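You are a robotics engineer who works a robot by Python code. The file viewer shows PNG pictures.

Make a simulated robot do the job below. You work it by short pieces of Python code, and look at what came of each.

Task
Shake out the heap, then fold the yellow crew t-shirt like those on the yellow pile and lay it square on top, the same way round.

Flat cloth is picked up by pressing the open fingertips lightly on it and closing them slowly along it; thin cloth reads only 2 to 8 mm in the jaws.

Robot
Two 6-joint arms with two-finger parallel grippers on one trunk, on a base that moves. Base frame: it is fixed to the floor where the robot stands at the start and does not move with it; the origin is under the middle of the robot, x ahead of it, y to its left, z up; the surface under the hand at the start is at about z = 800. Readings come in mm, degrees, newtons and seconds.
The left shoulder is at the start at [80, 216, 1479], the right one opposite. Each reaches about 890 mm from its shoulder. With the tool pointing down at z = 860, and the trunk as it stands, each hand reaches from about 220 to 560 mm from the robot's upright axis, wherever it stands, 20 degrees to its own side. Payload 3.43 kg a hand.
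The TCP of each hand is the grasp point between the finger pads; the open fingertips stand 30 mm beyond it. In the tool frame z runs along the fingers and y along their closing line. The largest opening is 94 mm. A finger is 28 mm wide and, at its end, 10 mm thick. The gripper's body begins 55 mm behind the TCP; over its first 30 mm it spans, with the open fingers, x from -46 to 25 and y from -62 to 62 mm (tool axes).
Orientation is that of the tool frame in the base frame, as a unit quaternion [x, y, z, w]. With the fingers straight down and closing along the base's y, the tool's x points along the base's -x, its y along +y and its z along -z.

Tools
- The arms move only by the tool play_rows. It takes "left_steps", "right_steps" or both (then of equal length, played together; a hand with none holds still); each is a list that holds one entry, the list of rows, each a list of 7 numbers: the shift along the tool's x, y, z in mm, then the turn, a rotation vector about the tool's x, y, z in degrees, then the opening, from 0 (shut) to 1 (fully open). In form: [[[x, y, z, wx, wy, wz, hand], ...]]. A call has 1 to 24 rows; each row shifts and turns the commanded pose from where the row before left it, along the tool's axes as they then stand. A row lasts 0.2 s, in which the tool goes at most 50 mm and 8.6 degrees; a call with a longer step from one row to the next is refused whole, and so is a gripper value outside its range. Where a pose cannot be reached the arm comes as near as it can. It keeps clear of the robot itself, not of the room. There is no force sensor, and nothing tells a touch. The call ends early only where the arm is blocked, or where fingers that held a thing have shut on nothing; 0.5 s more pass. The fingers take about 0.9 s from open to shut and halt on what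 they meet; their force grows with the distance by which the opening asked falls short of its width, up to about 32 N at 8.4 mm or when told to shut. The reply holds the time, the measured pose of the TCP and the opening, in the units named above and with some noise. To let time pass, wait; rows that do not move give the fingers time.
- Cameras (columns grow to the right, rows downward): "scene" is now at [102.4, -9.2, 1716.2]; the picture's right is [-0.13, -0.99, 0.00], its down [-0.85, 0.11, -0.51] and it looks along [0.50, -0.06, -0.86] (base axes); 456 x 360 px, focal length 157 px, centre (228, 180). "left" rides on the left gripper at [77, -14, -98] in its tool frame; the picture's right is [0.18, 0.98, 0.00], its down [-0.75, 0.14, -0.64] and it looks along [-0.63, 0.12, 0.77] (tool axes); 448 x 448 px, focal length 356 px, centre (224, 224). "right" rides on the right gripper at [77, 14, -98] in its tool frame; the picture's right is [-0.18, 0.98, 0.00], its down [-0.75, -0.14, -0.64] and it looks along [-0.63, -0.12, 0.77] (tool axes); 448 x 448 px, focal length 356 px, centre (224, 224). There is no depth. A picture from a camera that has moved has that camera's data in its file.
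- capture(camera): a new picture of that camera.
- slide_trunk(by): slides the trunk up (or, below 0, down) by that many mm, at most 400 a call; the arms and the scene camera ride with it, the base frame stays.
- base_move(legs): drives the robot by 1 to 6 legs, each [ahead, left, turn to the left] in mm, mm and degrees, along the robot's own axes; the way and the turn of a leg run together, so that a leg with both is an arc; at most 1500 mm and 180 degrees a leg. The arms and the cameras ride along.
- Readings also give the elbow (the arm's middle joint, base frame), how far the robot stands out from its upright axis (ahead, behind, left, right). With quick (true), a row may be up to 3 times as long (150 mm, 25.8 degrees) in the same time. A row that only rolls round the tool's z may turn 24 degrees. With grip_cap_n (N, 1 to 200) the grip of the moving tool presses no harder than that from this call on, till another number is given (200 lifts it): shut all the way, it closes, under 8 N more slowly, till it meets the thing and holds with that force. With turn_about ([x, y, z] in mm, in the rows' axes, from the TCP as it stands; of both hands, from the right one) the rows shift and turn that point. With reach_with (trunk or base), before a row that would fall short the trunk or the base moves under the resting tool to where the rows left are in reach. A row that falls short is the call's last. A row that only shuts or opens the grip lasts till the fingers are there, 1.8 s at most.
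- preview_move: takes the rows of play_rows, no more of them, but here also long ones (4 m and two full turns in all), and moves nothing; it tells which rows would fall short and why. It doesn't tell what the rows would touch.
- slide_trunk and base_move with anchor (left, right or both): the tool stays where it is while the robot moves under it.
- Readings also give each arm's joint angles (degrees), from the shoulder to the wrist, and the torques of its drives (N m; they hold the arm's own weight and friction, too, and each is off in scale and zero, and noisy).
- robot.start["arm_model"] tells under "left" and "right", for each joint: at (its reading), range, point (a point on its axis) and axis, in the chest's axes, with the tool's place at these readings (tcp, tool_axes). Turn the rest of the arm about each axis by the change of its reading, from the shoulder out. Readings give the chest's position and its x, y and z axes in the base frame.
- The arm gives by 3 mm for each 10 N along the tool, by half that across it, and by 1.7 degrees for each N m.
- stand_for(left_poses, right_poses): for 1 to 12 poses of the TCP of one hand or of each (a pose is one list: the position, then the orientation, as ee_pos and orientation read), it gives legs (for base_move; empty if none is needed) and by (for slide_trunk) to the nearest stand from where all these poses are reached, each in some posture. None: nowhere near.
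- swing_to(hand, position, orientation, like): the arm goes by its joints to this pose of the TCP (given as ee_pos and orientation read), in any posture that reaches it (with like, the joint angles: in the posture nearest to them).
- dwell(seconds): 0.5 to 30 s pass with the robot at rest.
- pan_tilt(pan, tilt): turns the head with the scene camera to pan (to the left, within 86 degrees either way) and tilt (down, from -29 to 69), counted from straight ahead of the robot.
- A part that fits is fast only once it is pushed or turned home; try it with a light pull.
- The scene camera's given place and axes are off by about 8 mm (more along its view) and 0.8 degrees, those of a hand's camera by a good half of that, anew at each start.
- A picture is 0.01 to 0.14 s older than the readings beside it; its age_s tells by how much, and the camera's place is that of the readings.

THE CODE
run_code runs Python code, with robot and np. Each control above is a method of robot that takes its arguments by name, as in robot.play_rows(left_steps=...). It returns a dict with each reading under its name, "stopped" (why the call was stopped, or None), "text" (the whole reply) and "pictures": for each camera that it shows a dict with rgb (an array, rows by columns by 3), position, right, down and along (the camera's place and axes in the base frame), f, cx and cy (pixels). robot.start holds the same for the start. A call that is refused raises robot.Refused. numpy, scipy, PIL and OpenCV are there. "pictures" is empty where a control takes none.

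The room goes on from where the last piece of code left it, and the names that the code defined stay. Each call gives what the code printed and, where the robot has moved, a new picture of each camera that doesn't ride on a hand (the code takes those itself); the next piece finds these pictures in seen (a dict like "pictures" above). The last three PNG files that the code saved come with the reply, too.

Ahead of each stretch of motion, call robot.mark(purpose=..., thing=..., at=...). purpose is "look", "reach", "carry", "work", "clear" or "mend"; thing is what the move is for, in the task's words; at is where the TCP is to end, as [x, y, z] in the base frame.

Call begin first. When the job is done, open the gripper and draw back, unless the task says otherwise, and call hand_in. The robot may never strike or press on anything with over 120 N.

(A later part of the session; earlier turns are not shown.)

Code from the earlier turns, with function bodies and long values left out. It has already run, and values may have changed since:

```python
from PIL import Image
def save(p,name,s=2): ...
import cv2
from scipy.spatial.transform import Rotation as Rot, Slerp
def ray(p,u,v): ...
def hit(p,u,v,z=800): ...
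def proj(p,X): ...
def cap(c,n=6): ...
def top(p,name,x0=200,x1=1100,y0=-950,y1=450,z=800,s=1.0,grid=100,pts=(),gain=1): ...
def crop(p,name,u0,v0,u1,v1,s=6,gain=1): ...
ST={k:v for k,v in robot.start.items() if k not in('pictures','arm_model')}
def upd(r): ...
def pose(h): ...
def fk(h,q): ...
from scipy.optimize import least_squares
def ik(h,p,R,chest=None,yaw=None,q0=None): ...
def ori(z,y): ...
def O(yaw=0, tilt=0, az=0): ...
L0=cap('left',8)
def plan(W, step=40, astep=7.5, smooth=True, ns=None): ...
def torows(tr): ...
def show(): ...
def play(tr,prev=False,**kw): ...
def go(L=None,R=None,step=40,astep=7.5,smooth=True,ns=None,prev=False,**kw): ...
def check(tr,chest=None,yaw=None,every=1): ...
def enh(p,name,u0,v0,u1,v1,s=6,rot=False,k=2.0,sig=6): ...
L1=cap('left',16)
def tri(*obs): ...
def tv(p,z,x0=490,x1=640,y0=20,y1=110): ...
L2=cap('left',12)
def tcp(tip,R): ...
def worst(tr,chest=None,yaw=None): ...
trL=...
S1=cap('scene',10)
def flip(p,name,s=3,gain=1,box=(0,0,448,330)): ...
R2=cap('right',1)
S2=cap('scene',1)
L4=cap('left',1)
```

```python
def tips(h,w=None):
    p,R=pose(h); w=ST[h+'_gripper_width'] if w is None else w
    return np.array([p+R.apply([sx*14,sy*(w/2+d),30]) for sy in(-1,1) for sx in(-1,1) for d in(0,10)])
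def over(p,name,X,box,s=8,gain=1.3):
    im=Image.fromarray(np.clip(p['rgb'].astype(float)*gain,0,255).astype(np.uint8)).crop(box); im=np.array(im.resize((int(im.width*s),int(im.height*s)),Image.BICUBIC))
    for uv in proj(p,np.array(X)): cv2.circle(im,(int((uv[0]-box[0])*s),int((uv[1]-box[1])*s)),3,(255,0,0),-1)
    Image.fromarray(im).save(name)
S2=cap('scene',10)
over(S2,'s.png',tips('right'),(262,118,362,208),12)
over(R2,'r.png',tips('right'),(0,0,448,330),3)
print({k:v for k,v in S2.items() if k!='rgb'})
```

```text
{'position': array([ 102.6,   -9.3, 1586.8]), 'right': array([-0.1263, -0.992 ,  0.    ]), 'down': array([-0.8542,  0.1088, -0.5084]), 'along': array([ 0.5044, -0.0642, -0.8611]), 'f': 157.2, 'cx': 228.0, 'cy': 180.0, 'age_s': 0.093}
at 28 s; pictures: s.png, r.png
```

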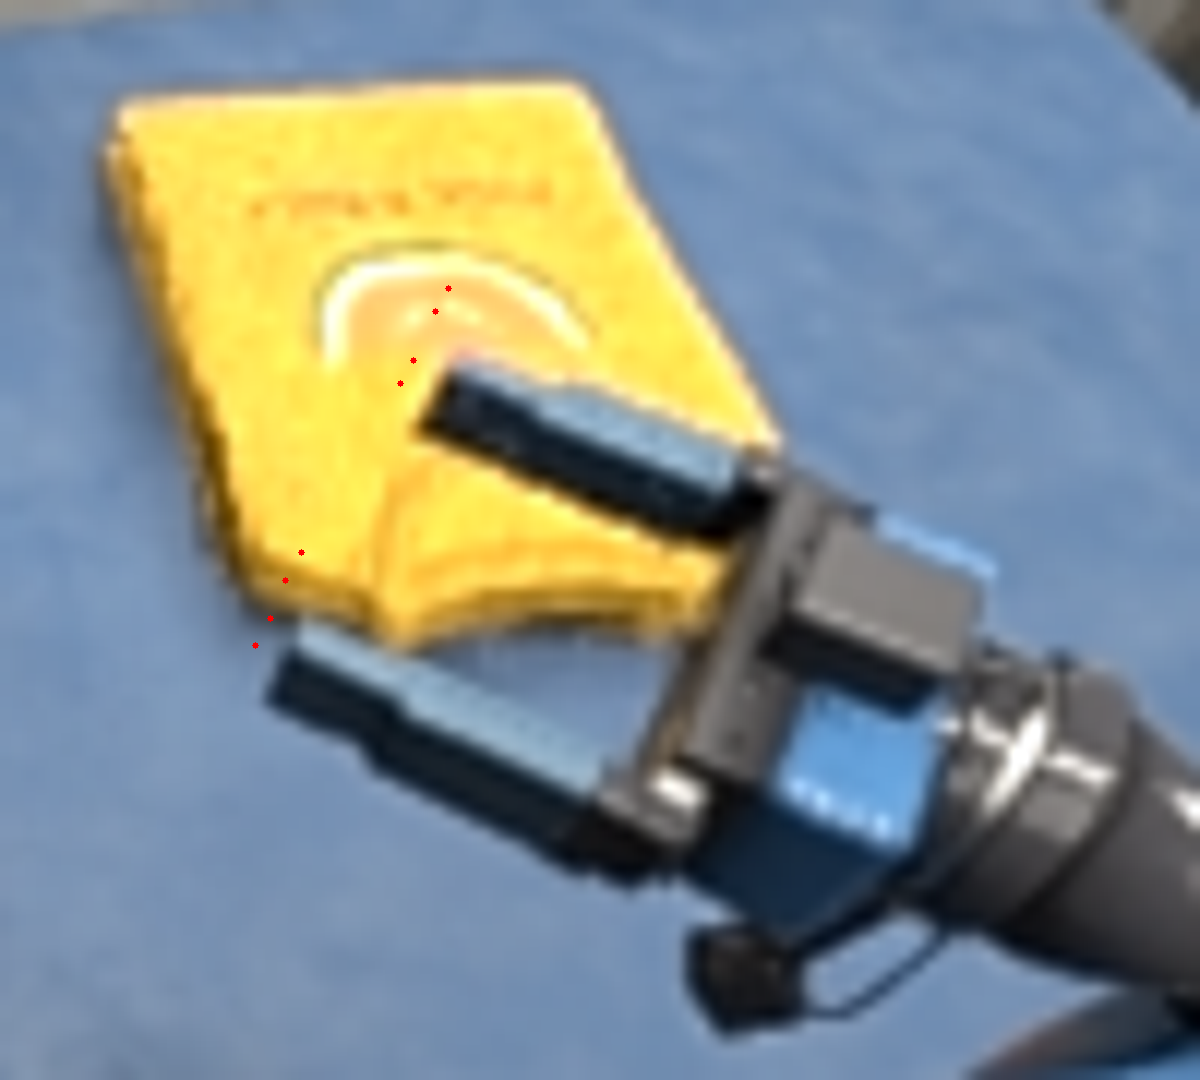

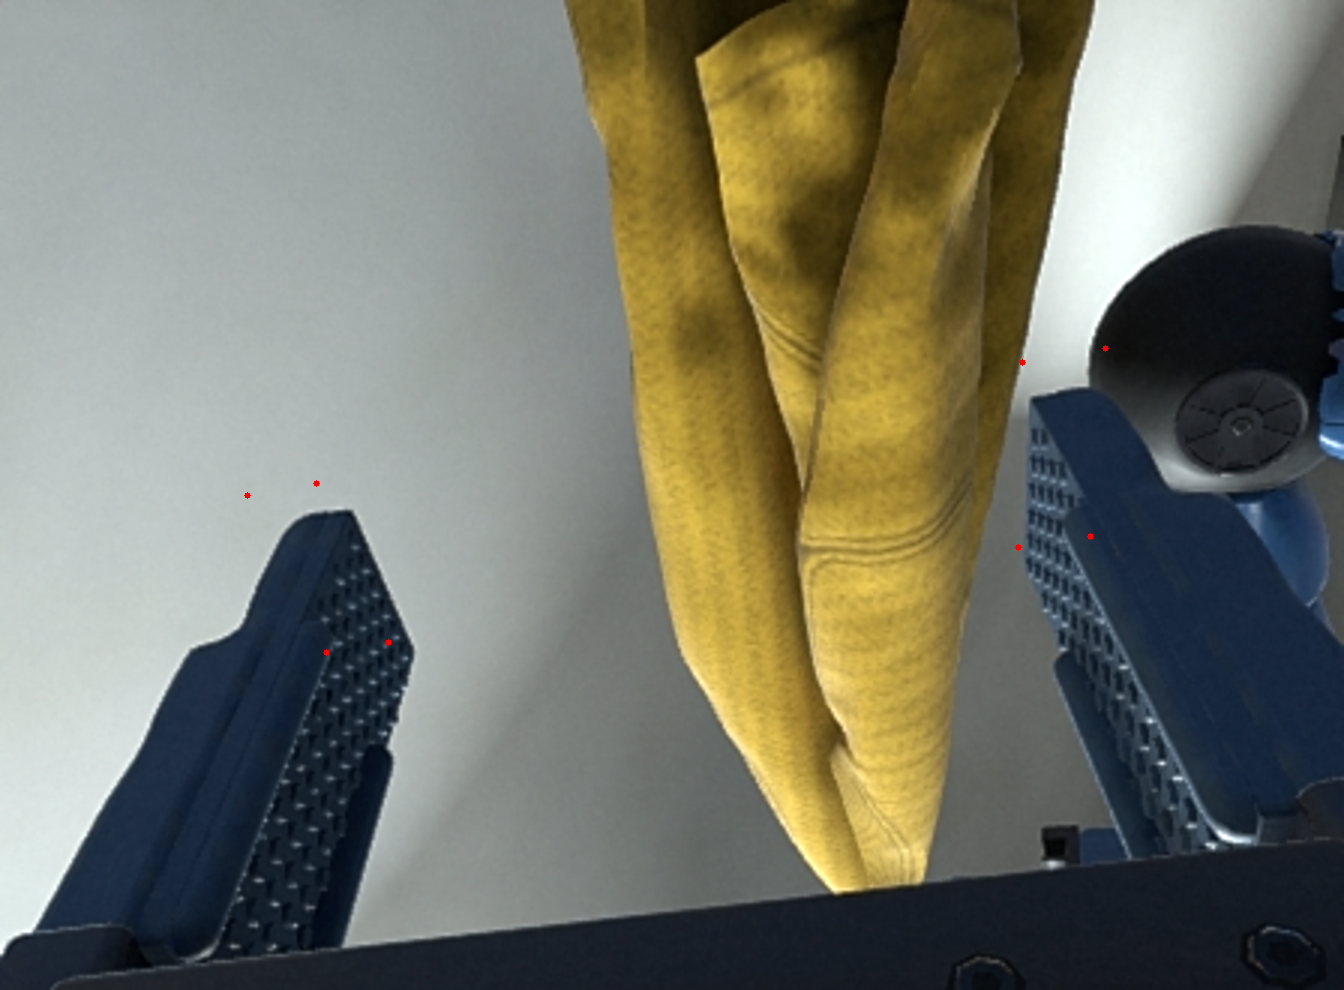

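```python
CAL={'scene':np.zeros(6),'left':np.zeros(6),'right':np.zeros(6)}
def cor(p,c):
    c=CAL[c] if isinstance(c,str) else c
    raw=p.get('raw',p); M=np.c_[raw['right'],raw['down'],raw['along']]; M2=M@Rot.from_rotvec(np.radians(c[3:])).as_matrix()
    q=dict(p); q['raw']={k:raw[k] for k in('position','right','down','along')}
    q['position']=raw['position']+M@c[:3]; q['right'],q['down'],q['along']=M2.T
    return q
def toolcam(p,pos,R):
    Ri=R.inv(); return dict(position=Ri.apply(p['position']-pos),right=Ri.apply(p['right']),down=Ri.apply(p['down']),along=Ri.apply(p['along']),f=p['f'],cx=p['cx'],cy=p['cy'])
TC={'right':toolcam(R2,*pose('right')),'left':toolcam(L4,*pose('left'))}; print(TC)
OBS={'right':[(TC['right'],X,np.array(uv)/3,.7) for X,uv in [([14,-47,30],(351,511)),([-14,-47,30],(414,652)),([14,47,30],(1031,398)),([-14,47,30],(1028,577))]],
 'left':[(TC['left'],X,np.array(uv)/s,.7) for X,uv,s in [([14,-47,30],(211,252),2),([-14,-47,30],(214,368),2),([14,47,30],(697,337),2),([-14,47,30],(648,438),2),([14,-30.5,30],(450,403),3),([-14,-30.5,30],(446,570),3),([14,30.5,30],(925,487),3),([-14,30.5,30],(866,645),3)]]}
p,R=pose('right')
OBS['scene']=[(S2,p+R.apply(X),np.array(uv)/12+[262,118],.6) for X,uv in [([-14,47,30],(305,622)),([14,57,30],(266,700)),([-14,-57,30],(462,356)),([14,-47,30],(418,430))]]
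def calib(c):
    sg=np.array([6,6,10,.6,.6,.6]) if c=='scene' else np.array([3,3,5,.35,.35,.35])
    f=lambda x:np.r_[np.concatenate([(proj(cor(p,x),X)-uv)/s for p,X,uv,s in OBS[c]]),x/sg]
    s=least_squares(f,np.zeros(6)); CAL[c]=s.x; print(c,s.x.round(2),'res',s.fun[:-6].round(1))
for c in OBS: calib(c)
def capc(c,n=6): return cor(cap(c,n),c)
Ra=capc('right',1); Sa=capc('scene',1)
print(tri((cor(R2,'right'),448-545/3,330-443/3),(cor(S2,'scene'),230.5,108)))
print(tri((cor(L0,'left'),40.5,93),(cor(L1,'left'),290.7,158.9),(cor(L2,'left'),227,124)))
flip(Ra,'r.png',3,1.3)
```

```text
{'right': {'position': array([ 77.20479453,  14.30912698, -97.56310054]), 'right': array([-0.18486859,  0.98284456,  0.00145368]), 'down': array([-0.75385609, -0.1408142 , -0.64179062]), 'along': array([-0.63044086, -0.11972583,  0.76692858]), 'f': 355.5, 'cx': 224.0, 'cy': 224.0}, 'left': {'position': array([ 77.74730239, -12.86712153, -97.56056659]), 'right': array([1.82730538e-01, 9.83174428e-01, 3.06287223e-04]), 'down': array([-0.75276517,  0.14005373, -0.64323181]), 'along': array([-0.63238235,  0.11732739,  0.76570468]), 'f': 355.5, 'cx': 224.0, 'cy': 224.0}}
right [-2.14 -2.91 -5.57 -0.06 -0.2  -0.57] res [-0.4 -1.8  0.8  3.   0.6  0.5 -1.  -1.6]
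left [-0.39 -4.68  3.92 -0.76 -0.54 -0.66] res [ 0.7 -2.1  1.3  3.6  0.2 -1.4 -1.7  2.3  1.9 -2.6 -1.3  4.1  0.5 -2.7
 -2.2 -0.1]
scene [-0.44 -9.23 -1.72  0.51 -0.29 -0.45] res [ 1.  -1.3 -0.1  0.6 -0.2 -1.2 -0.8  1.5]
(array([ 508.2,  -69.7, 1325.6]), [8.7, 8.7])
(array([581.9, -22.8, 811.6]), [1.5, 1.1, 2.4])
at 28 s; pictures: r.png
```

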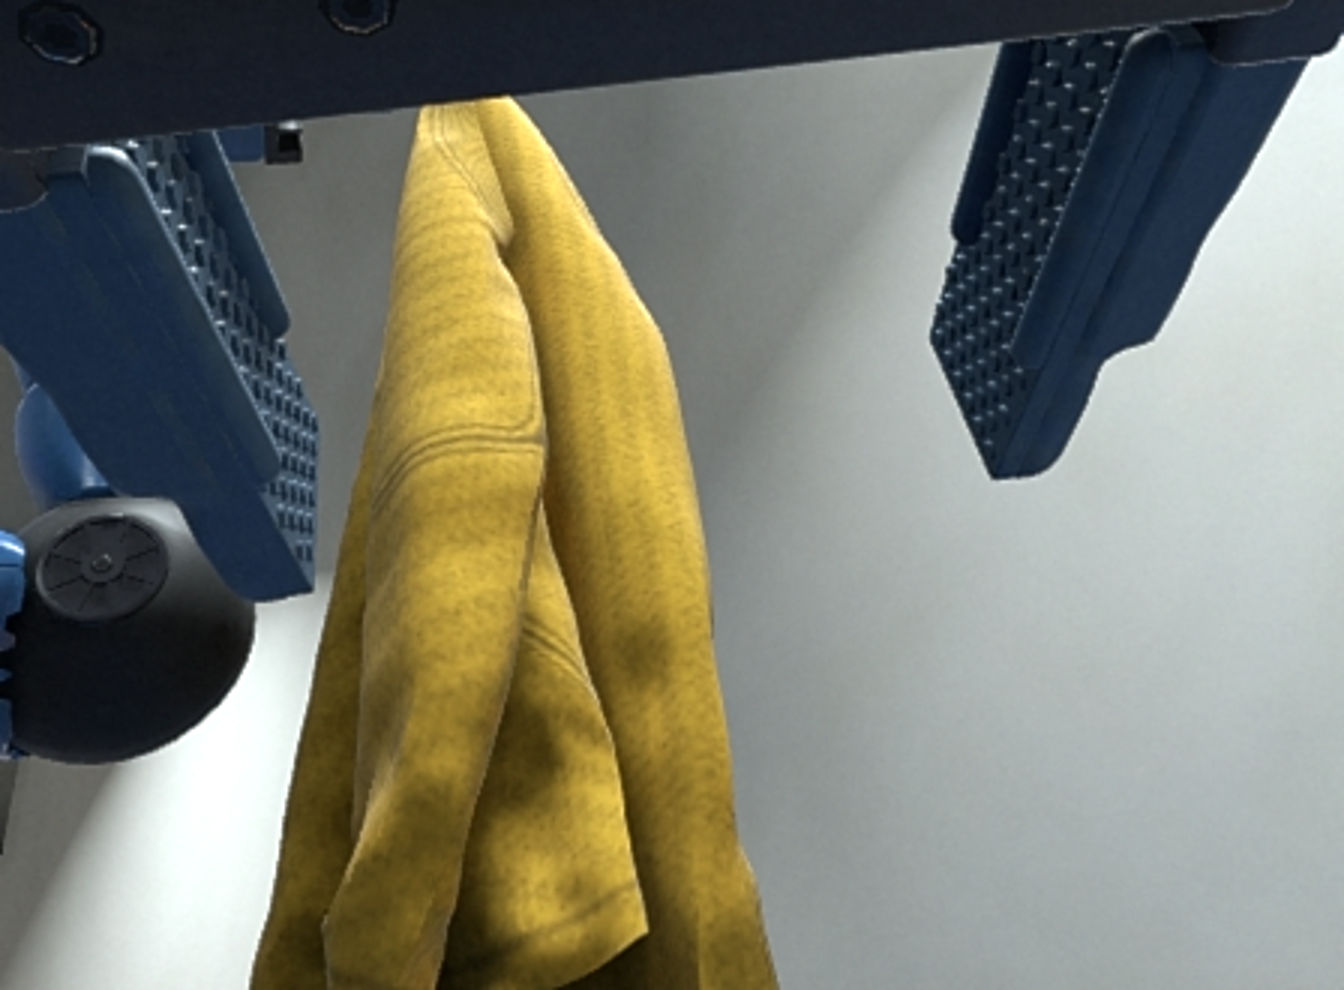

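```python
RR=O(90,90,90); print(RR.as_matrix().round(2))
pp=[510,-190,1320]
tr=plan({'right':[([450,-250,1270],O(72,90,72),0.8),(pp,RR,0.6)]}); worst(tr)
robot.mark(purpose='reach',thing='second shoulder of the yellow t-shirt',at=pp)
play(tr); show()
Rb=capc('right',1); Sb=capc('scene',1)
flip(Rb,'r.png',3,1.3); over(Sb,'s.png',tips('right'),(190,60,310,160),10)
print(proj(Rb,[508,-70,1325]))
```

```text
[[-0. -1.  0.]
 [-0.  0.  1.]
 [-1.  0. -0.]]
right 6 rows; max err 0 at 1 qmin [  23.   -1.  107.   99. -103.  -39.] qmax [  53.   37.  141.  109. -100.  -33.] max dq 9.0 low elbow [ 100. -242.  987.] last q [  23.   37.  107.  109. -103.  -34.]
left [ 503.2   20.2 1649.6] z [ 0.89 -0.41  0.17] y [-0.16  0.08  0.98] w 4.4 q [-24.6, 77.9, 0.0, 126.6, 0.3, -104.5, -89.6] elb [409.0, 65.0, 1310.0]
right [ 509.2 -189.6 1320.3] z [0.   1.   0.01] y [-1.  0.  0.] w 55.9 q [22.6, 37.2, 0.0, 106.9, 108.8, -102.7, -33.6] elb [310.0, -311.0, 1084.0]
t 29.6 base [-1.6, 1.5, -0.1] chest [-0.1, -0.3, 1349.5] out [560.0, 330.0, 310.0, 440.0]
[233.8794359  106.64441877]
at 30 s; pictures: scene, r.png, s.png
```

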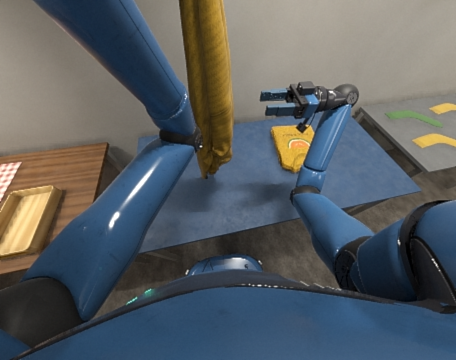

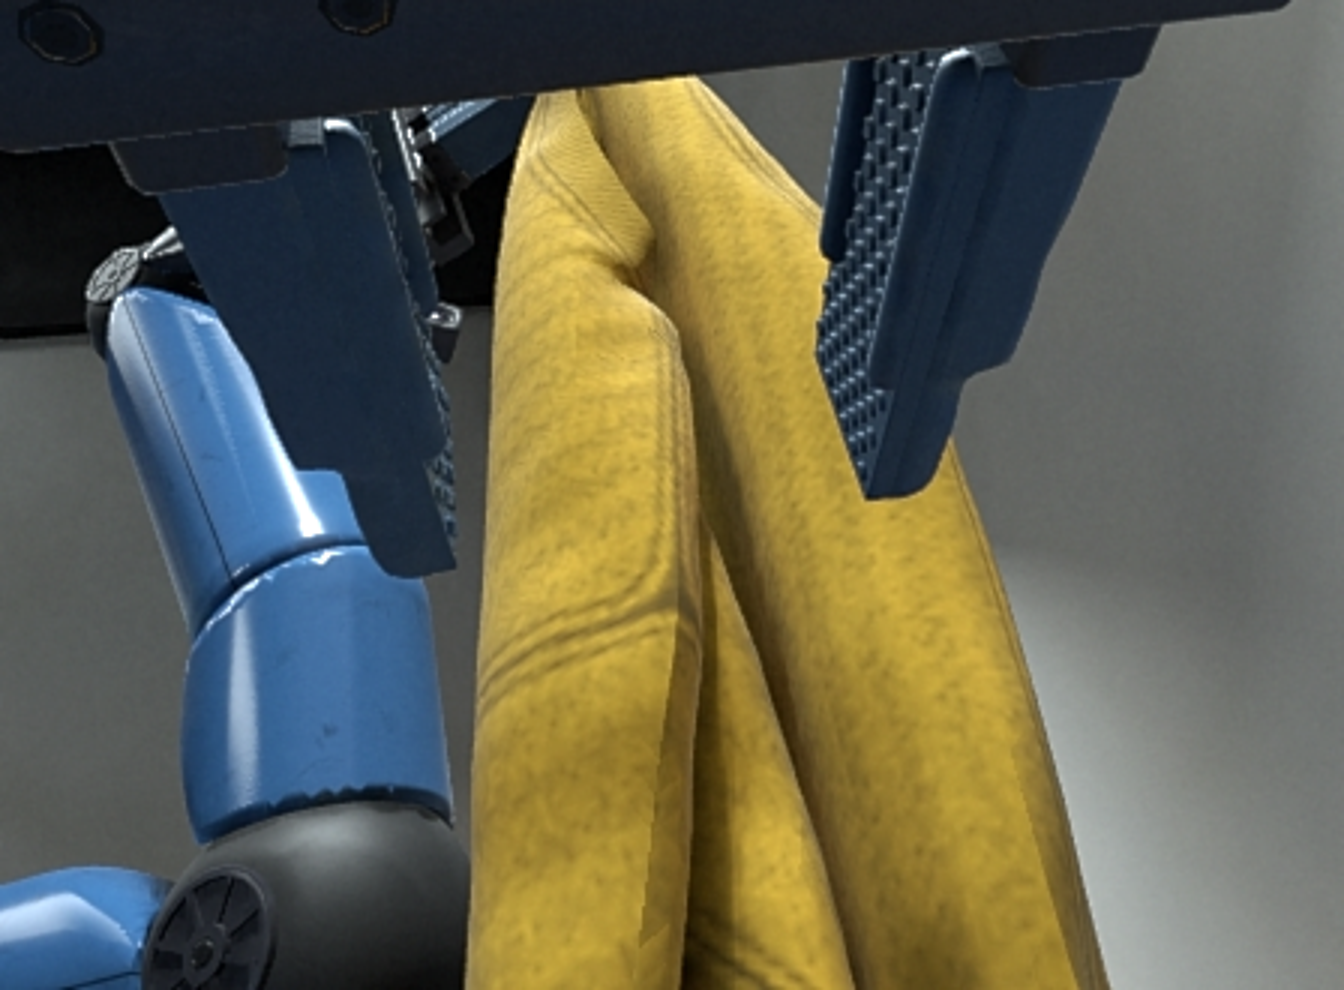

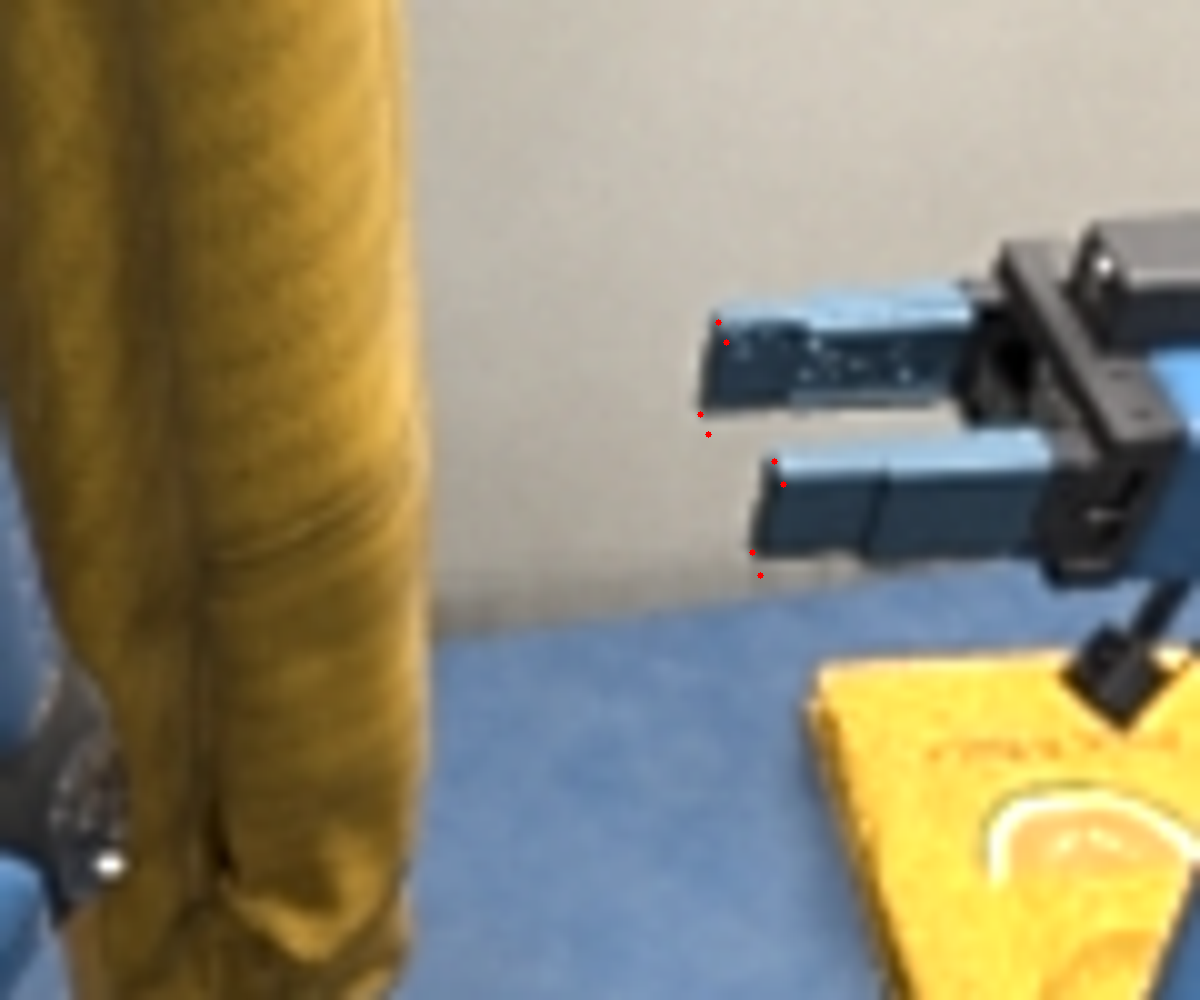

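```python
p,R=pose('right'); w=ST['right_gripper_width']/2
OBS['scene']+=[(Sb,p+R.apply(X),np.array(uv)/10+[190,60],.6) for X,uv in [([-13,-w-8,30],(714,308)),([13,-w,30],(698,415)),([-13,w,30],(768,447)),([13,w+8,30],(750,558))]]
calib('scene')
F=lambda x,y:(448-x/3,330-y/3)
print('junction',tri((Ra,*F(543,443)),(Rb,*F(678,603))))
print('raw',tri((cor(Ra,np.zeros(6)),*F(543,443)),(cor(Rb,np.zeros(6)),*F(678,603))))
print('collar tip',tri((Ra,*F(511,235)),(Rb,*F(655,240))))
print('collar base',tri((Ra,*F(497,255)),(Rb,*F(618,268))))
print('armhole left',tri((Ra,*F(400,465)),(Rb,*F(482,675))))
print(proj(cor(Sb,'scene'),tri((Ra,*F(543,443)),(Rb,*F(678,603)))[0]))
```

```text
scene [  2.44 -10.01   9.77   0.54  -0.1   -0.45] res [ 0.8 -1.2 -0.5  1.  -0.1 -1.9 -0.9  1.1 -0.4  0.6  0.5  0.1 -0.1  0.3
  0.6 -0.5]
junction (array([ 519. ,  -65. , 1340.2]), [0.7, 0.7])
raw (array([ 516.6,  -63.3, 1345.4]), [1.2, 1.2])
collar tip (array([ 537.9,  -37.1, 1481.5]), [0.4, 0.4])
collar base (array([ 523.6,  -44.1, 1460.4]), [3.5, 3.5])
armhole left (array([ 473.1,  -36.2, 1339.6]), [4.6, 4.6])
[228.99355439  96.46778689]
at 30 s; pictures: none, as the robot has not moved
```

```python
RR=O(103,90,103)
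pg=tcp([513,-45,1346],RR)
tr=plan({'right':[(pg-45*RR.as_matrix()[:,2],RR,0.55),(pg,RR,0.5)]},step=[35,18]); worst(tr)
robot.mark(purpose='reach',thing='second shoulder of the yellow t-shirt',at=pg.tolist())
play(tr); show()
Rc=capc('right',1); Sc=capc('scene',1)
flip(Rc,'r.png',3,1.3); over(Sc,'s.png',tips('right'),(190,50,290,140),10)
```

```text
right 6 rows; max err 0 at 3 qmin [   7.   37.   97.  106. -105.  -36.] qmax [  22.   45.  107.  110. -101.  -34.] max dq 4.0 low elbow [ 309. -311. 1084.] last q [   7.   43.  101.  106. -101.  -34.]
left [ 503.7   20.8 1649.5] z [ 0.89 -0.41  0.17] y [-0.16  0.08  0.98] w 4.4 q [-24.6, 77.9, 0.0, 126.6, 0.3, -104.5, -89.6] elb [409.0, 65.0, 1310.0]
right [ 520.6  -73.7 1345.2] z [-0.22  0.98 -0.  ] y [-0.98 -0.22  0.  ] w 46.9 q [6.8, 42.9, 0.0, 101.4, 106.1, -101.3, -33.9] elb [352.0, -248.0, 1109.0]
t 31.8 base [-1.6, 1.4, -0.1] chest [0.3, 0.2, 1349.5] out [630.0, 330.0, 310.0, 320.0]
at 32 s; pictures: scene, r.png, s.png
```

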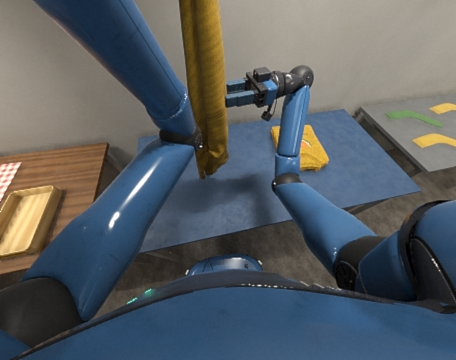

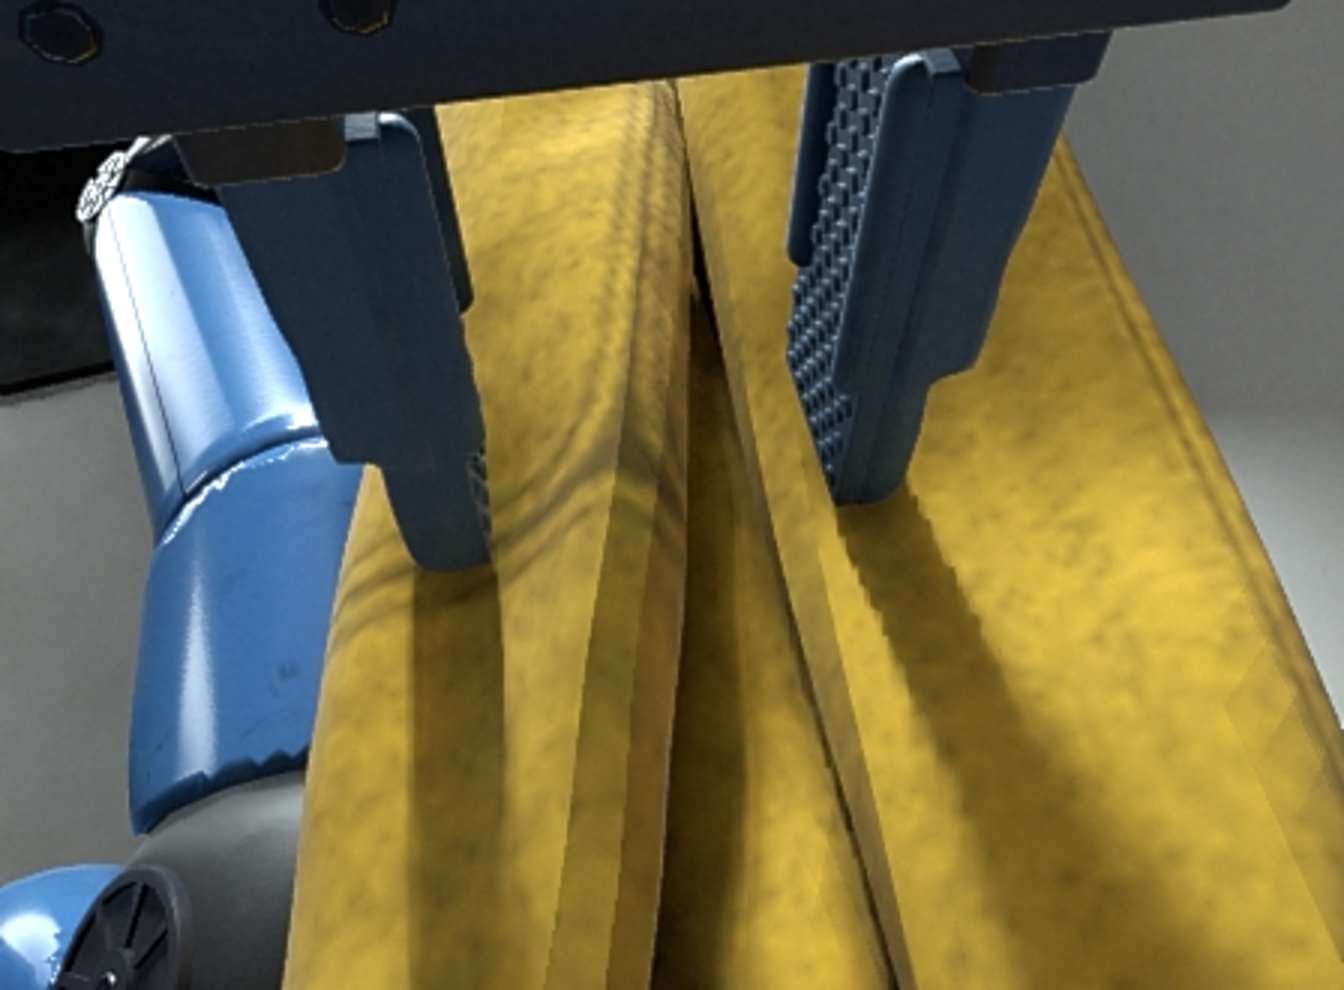

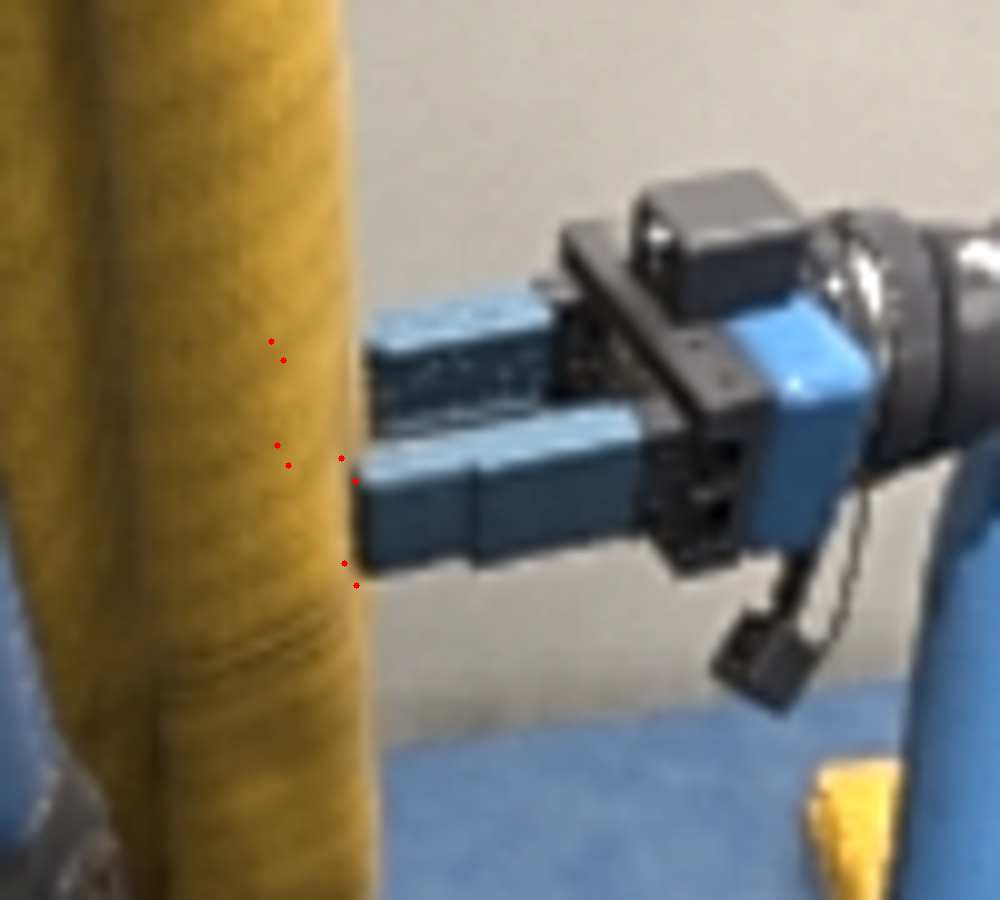

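```python
robot.mark(purpose='work',thing='second shoulder of the yellow t-shirt',at=pg.tolist())
go(R=[(None,None,0.0),(None,None,0.0)],ns=[3,1]); show()
Rc=capc('right',1); flip(Rc,'r.png',2.5,1.3)
```

```text
left [ 504.    20.5 1649.4] z [ 0.89 -0.41  0.17] y [-0.15  0.08  0.99] w 4.4 q [-24.6, 77.9, 0.0, 126.6, 0.3, -104.5, -89.6] elb [409.0, 65.0, 1310.0]
right [ 520.5  -74.5 1345. ] z [-0.23  0.97 -0.01] y [-0.97 -0.23  0.  ] w 2.4 q [6.9, 43.1, 0.0, 101.3, 106.1, -101.8, -33.8] elb [353.0, -248.0, 1111.0]
t 35.0 base [-1.6, 1.4, -0.1] chest [0.5, -0.1, 1349.5] out [630.0, 330.0, 310.0, 320.0]
at 35 s; pictures: scene, r.png
```

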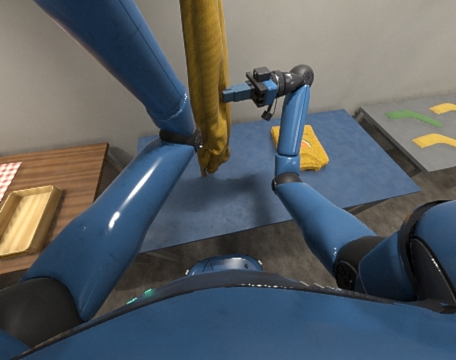

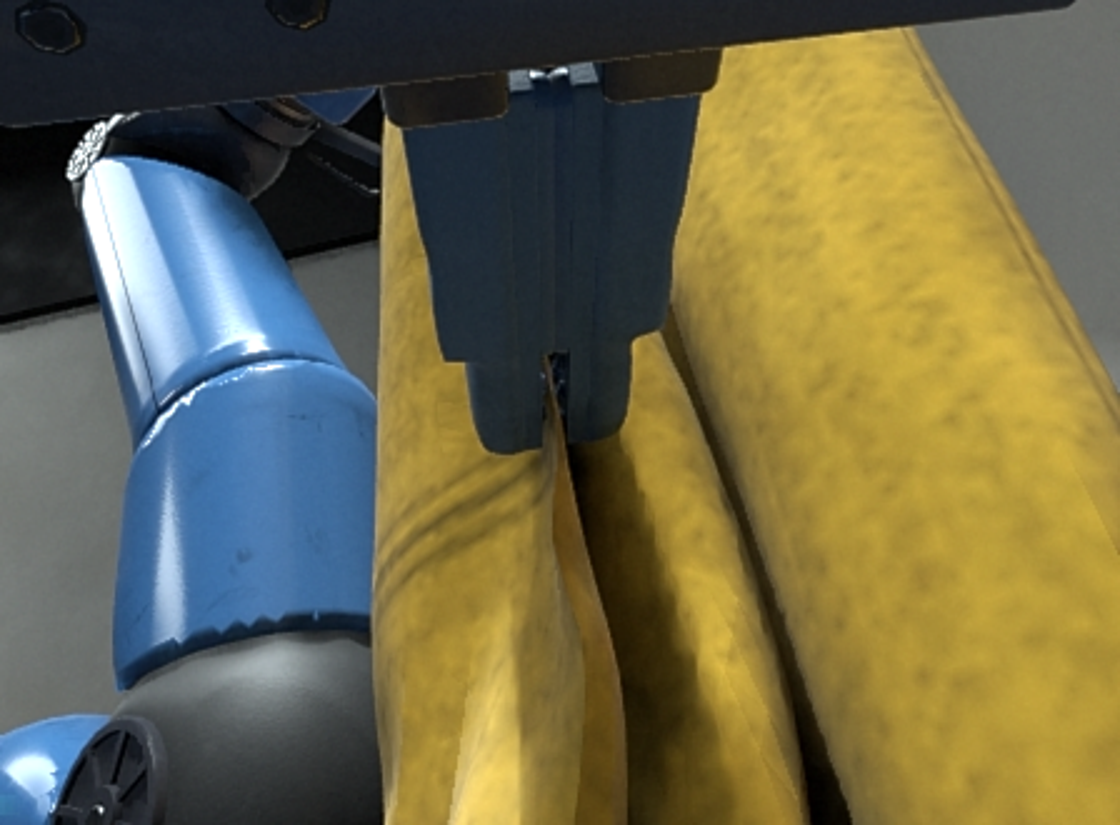

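```python
def tip(h): p,R=pose(h); return p+R.apply([0,0,30])
def ease(n): t=np.linspace(0,1,n+1); return 0.5*t+0.5*(3*t**2-2*t**3)
def traj(h,tipsP,Rs,g):
    P=np.array(tipsP)-Rs.apply([0,0,30]); P[0]=pose(h)[0]
    return (P,Rs,np.broadcast_to(g,(len(P),)).astype(float))
def sl(R0,R1,t): return Slerp([0,1],Rot.concatenate([R0,R1]))(np.clip(t,0,1))
tl,trr=tip('left'),tip('right'); c0=(tl+trr)/2; d0=tl-trr; D=np.linalg.norm(d0); print(tl,trr,D)
n=19; t=ease(n)
c1=np.array([600,0,1500.]); d1=np.array([0,1.,0])
ax=np.cross(d0,d1); ax/=np.linalg.norm(ax); an=np.arccos(d0@d1/D)
dd=Rot.from_rotvec(np.outer(t*an,ax)).apply(d0/D)*(D-14*np.sin(np.pi*t)-4*t)[:,None]
cc=c0+np.outer(t,c1-c0)
RL=O(-100,78,-10); RRr=O(100,78,10)
tr={'left':traj('left',cc+dd/2,sl(pose('left')[1],RL,t),0),'right':traj('right',cc-dd/2,sl(pose('right')[1],RRr,np.linspace(0,1,n+1)),0)}
worst(tr); play(tr,prev=True);
```

```text
[ 530.81850799    8.08171779 1654.55304728] [ 513.73350138  -45.27419103 1344.74195632] 314.8359295568888
left 19 rows; max err 10 at 19 qmin [ -25.   64.  127.    0. -115.  -90.] qmax [  -3.   78.  130.   11. -105.  -85.] max dq 2.0 low elbow [ 422.  193. 1225.] last q [  -4.   64.  130.    7. -115.  -88.]
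right 19 rows; max err 27 at 16 qmin [  -4.   43.  101.    7. -115.  -88.] qmax [  14.   64.  130.  106. -102.  -34.] max dq 9.0 low elbow [ 353. -249. 1111.] last q [  -4.   64.  130.    7. -115.  -88.]
19 rows left hand would fall short: row 12, 16 (row 12: joint 5 at its end (1 is at the shoulder); short by 13.0 mm and 2.0 degrees; the last pose is in reach with the trunk moved by 50.0 mm; with reach_with the robot looks for a place from which the rows are in reach)
right hand would fall short: row 11, 13, 15, 17 (row 11: joint 5 at its end (1 is at the shoulder); short by 7.0 mm and 3.0 degrees; the last pose is in reach with the trunk moved by 50.0 mm; with reach_with the robot looks for a place from which the rows are in reach)
at 37 s; pictures: scene
```

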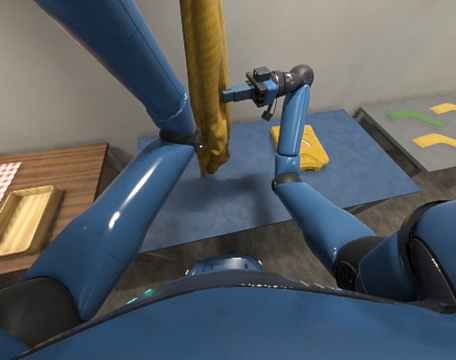

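```python
c1=np.array([630,0,1500.]); cc=c0+np.outer(t,c1-c0)
RL=O(-100,88,-10); RRr=O(100,88,10)
tr={'left':traj('left',cc+dd/2,sl(pose('left')[1],RL,t),0),'right':traj('right',cc-dd/2,sl(pose('right')[1],RRr,np.linspace(0,1,n+1)),0)}
worst(tr); r=play(tr,prev=True)
if 'every row' in r['text']:
    robot.mark(purpose='work',thing='the yellow t-shirt (spread it by the shoulders)',at=tr['right'][0][-1].tolist())
    play(tr); show()
    Sc=capc('scene',1); crop(Sc,'s.png',90,0,340,220,5,gain=1.3)
    flip(capc('right',1),'r.png',2,1.3); flip(capc('left',1),'l.png',2,1.3)
```

```text
left 19 rows; max err 0 at 0 qmin [ -25.   58.  127.    0. -107.  -90.] qmax [  -3.   78.  130.   10. -100.  -86.] max dq 2.0 low elbow [ 407.  196. 1189.] last q [  -3.   58.  130.    7. -100.  -89.]
right 19 rows; max err 0 at 7 qmin [  -4.   43.  101.    7. -111.  -89.] qmax [  14.   61.  130.  106. -100.  -34.] max dq 7.0 low elbow [ 353. -249. 1111.] last q [  -4.   58.  130.    7. -100.  -89.]
19 rows every row is in reach
left [ 599.4  161.6 1501.5] z [ 0.98 -0.18 -0.04] y [ 0.04 -0.01  1.  ] w 4.2 q [-3.3, 58.2, 0.0, 130.2, 6.9, -100.5, -89.2] elb [407.0, 197.0, 1190.0]
right [ 600.  -160.9 1501.1] z [ 0.98  0.17 -0.03] y [-0.03 -0.   -1.  ] w 2.4 q [-3.6, 57.9, 0.0, 130.3, 6.3, -100.0, -88.9] elb [406.0, -195.0, 1189.0]
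t 41.9 base [-1.6, 1.4, -0.1] chest [0.6, -0.1, 1349.5] out [630.0, 330.0, 300.0, 300.0]
at 43 s; pictures: scene, s.png, r.png, l.png
```

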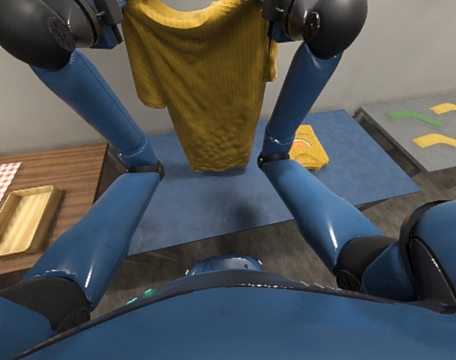

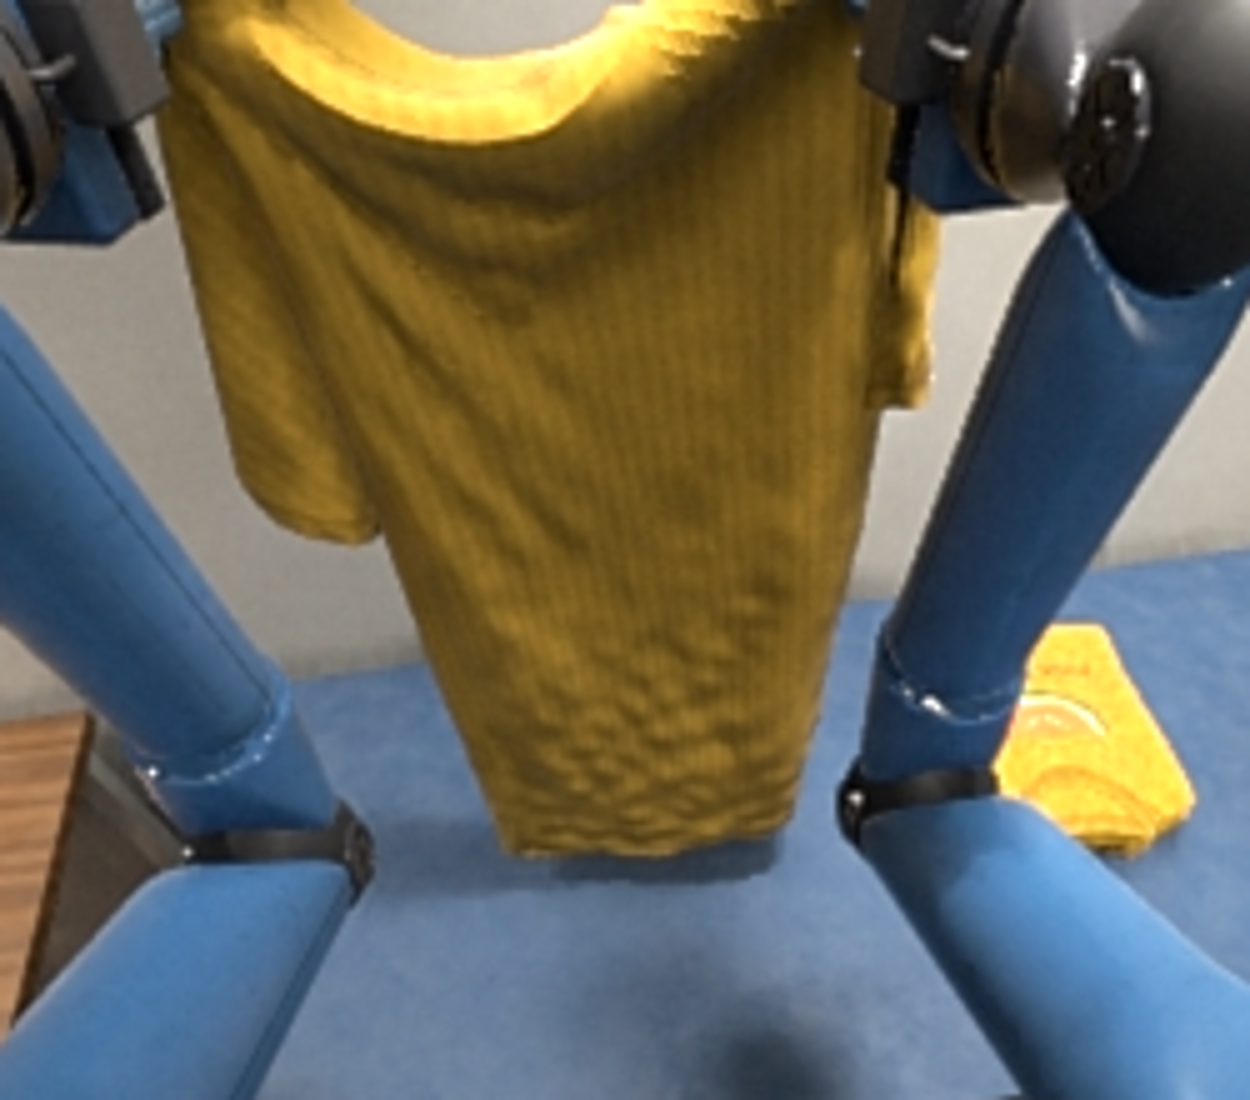

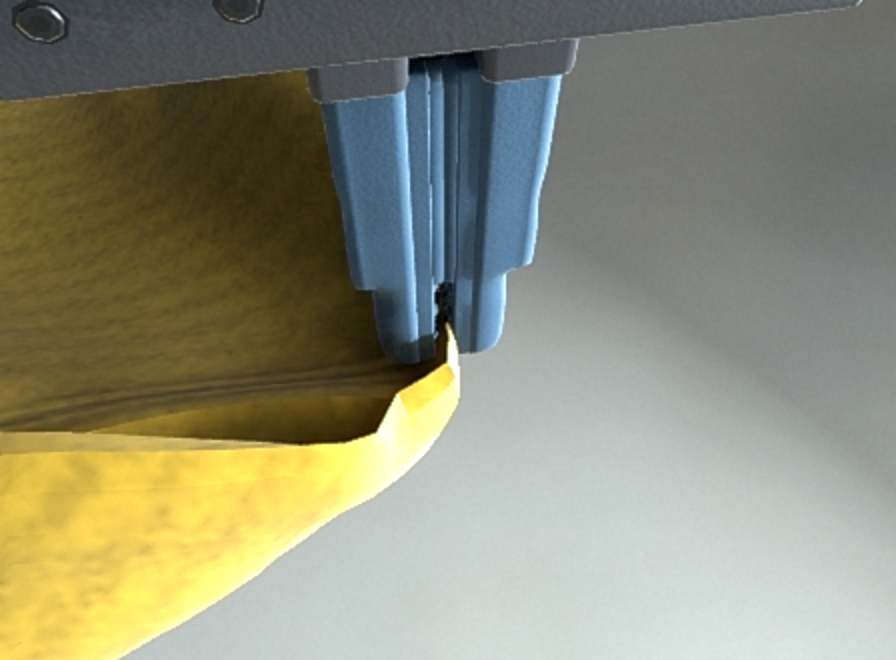

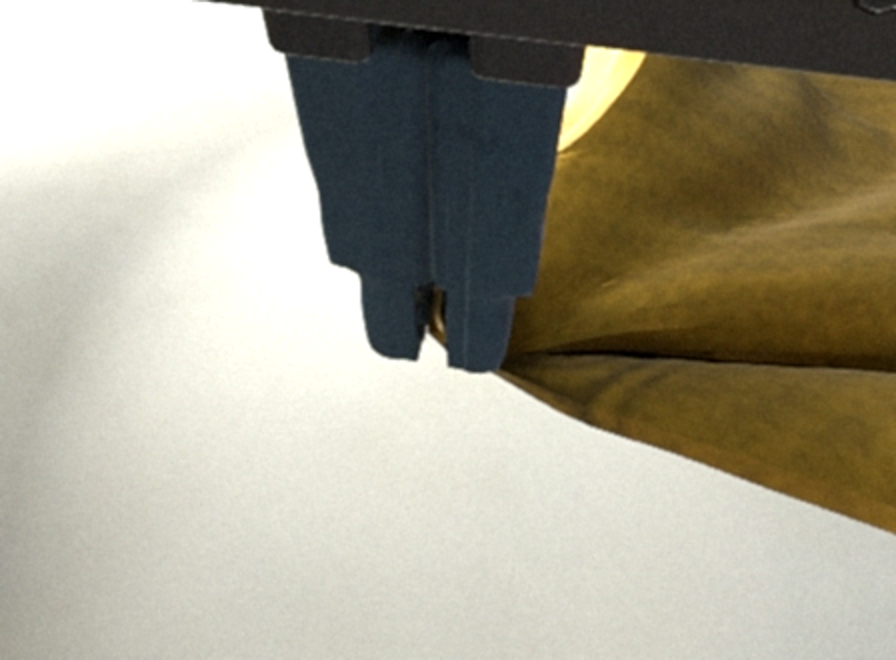

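```python
Sc=capc('scene',4)
def hitx(p,u,v,x): d=ray(p,u,v); return (p['position']+d*(x-p['position'][0])/d[0]).round(0)
for nme,uv in dict(hemL=(505,853),hemR=(790,828),hemM=(650,857),armpitL=(383,535),sleeveL=(240,480),armpitR=(880,408),sleeveR=(930,400),collar=(470,145),collartop=(480,57)).items():
    print(nme,hitx(Sc,90+uv[0]/5,uv[1]/5,630))
enh(Sc,'s.png',115,0,290,70,8,k=2.0,sig=4)
crop(Sc,'s2.png',115,0,290,70,8,gain=1)
S1c=cor(S1,'scene'); top(S1c,'t.png',480,1020,-800,-330,z=850,s=2,grid=50)
```

```text
hemL [630. 129. 865.]
hemR [ 630. -191.  861.]
hemM [630. -30. 830.]
armpitL [ 630.  136. 1251.]
sleeveL [ 630.  211. 1294.]
armpitR [ 630. -199. 1314.]
sleeveR [ 630. -231. 1317.]
collar [ 630.   31. 1447.]
collartop [ 630.   20. 1476.]
at 45 s; pictures: s.png, s2.png, t.png
```

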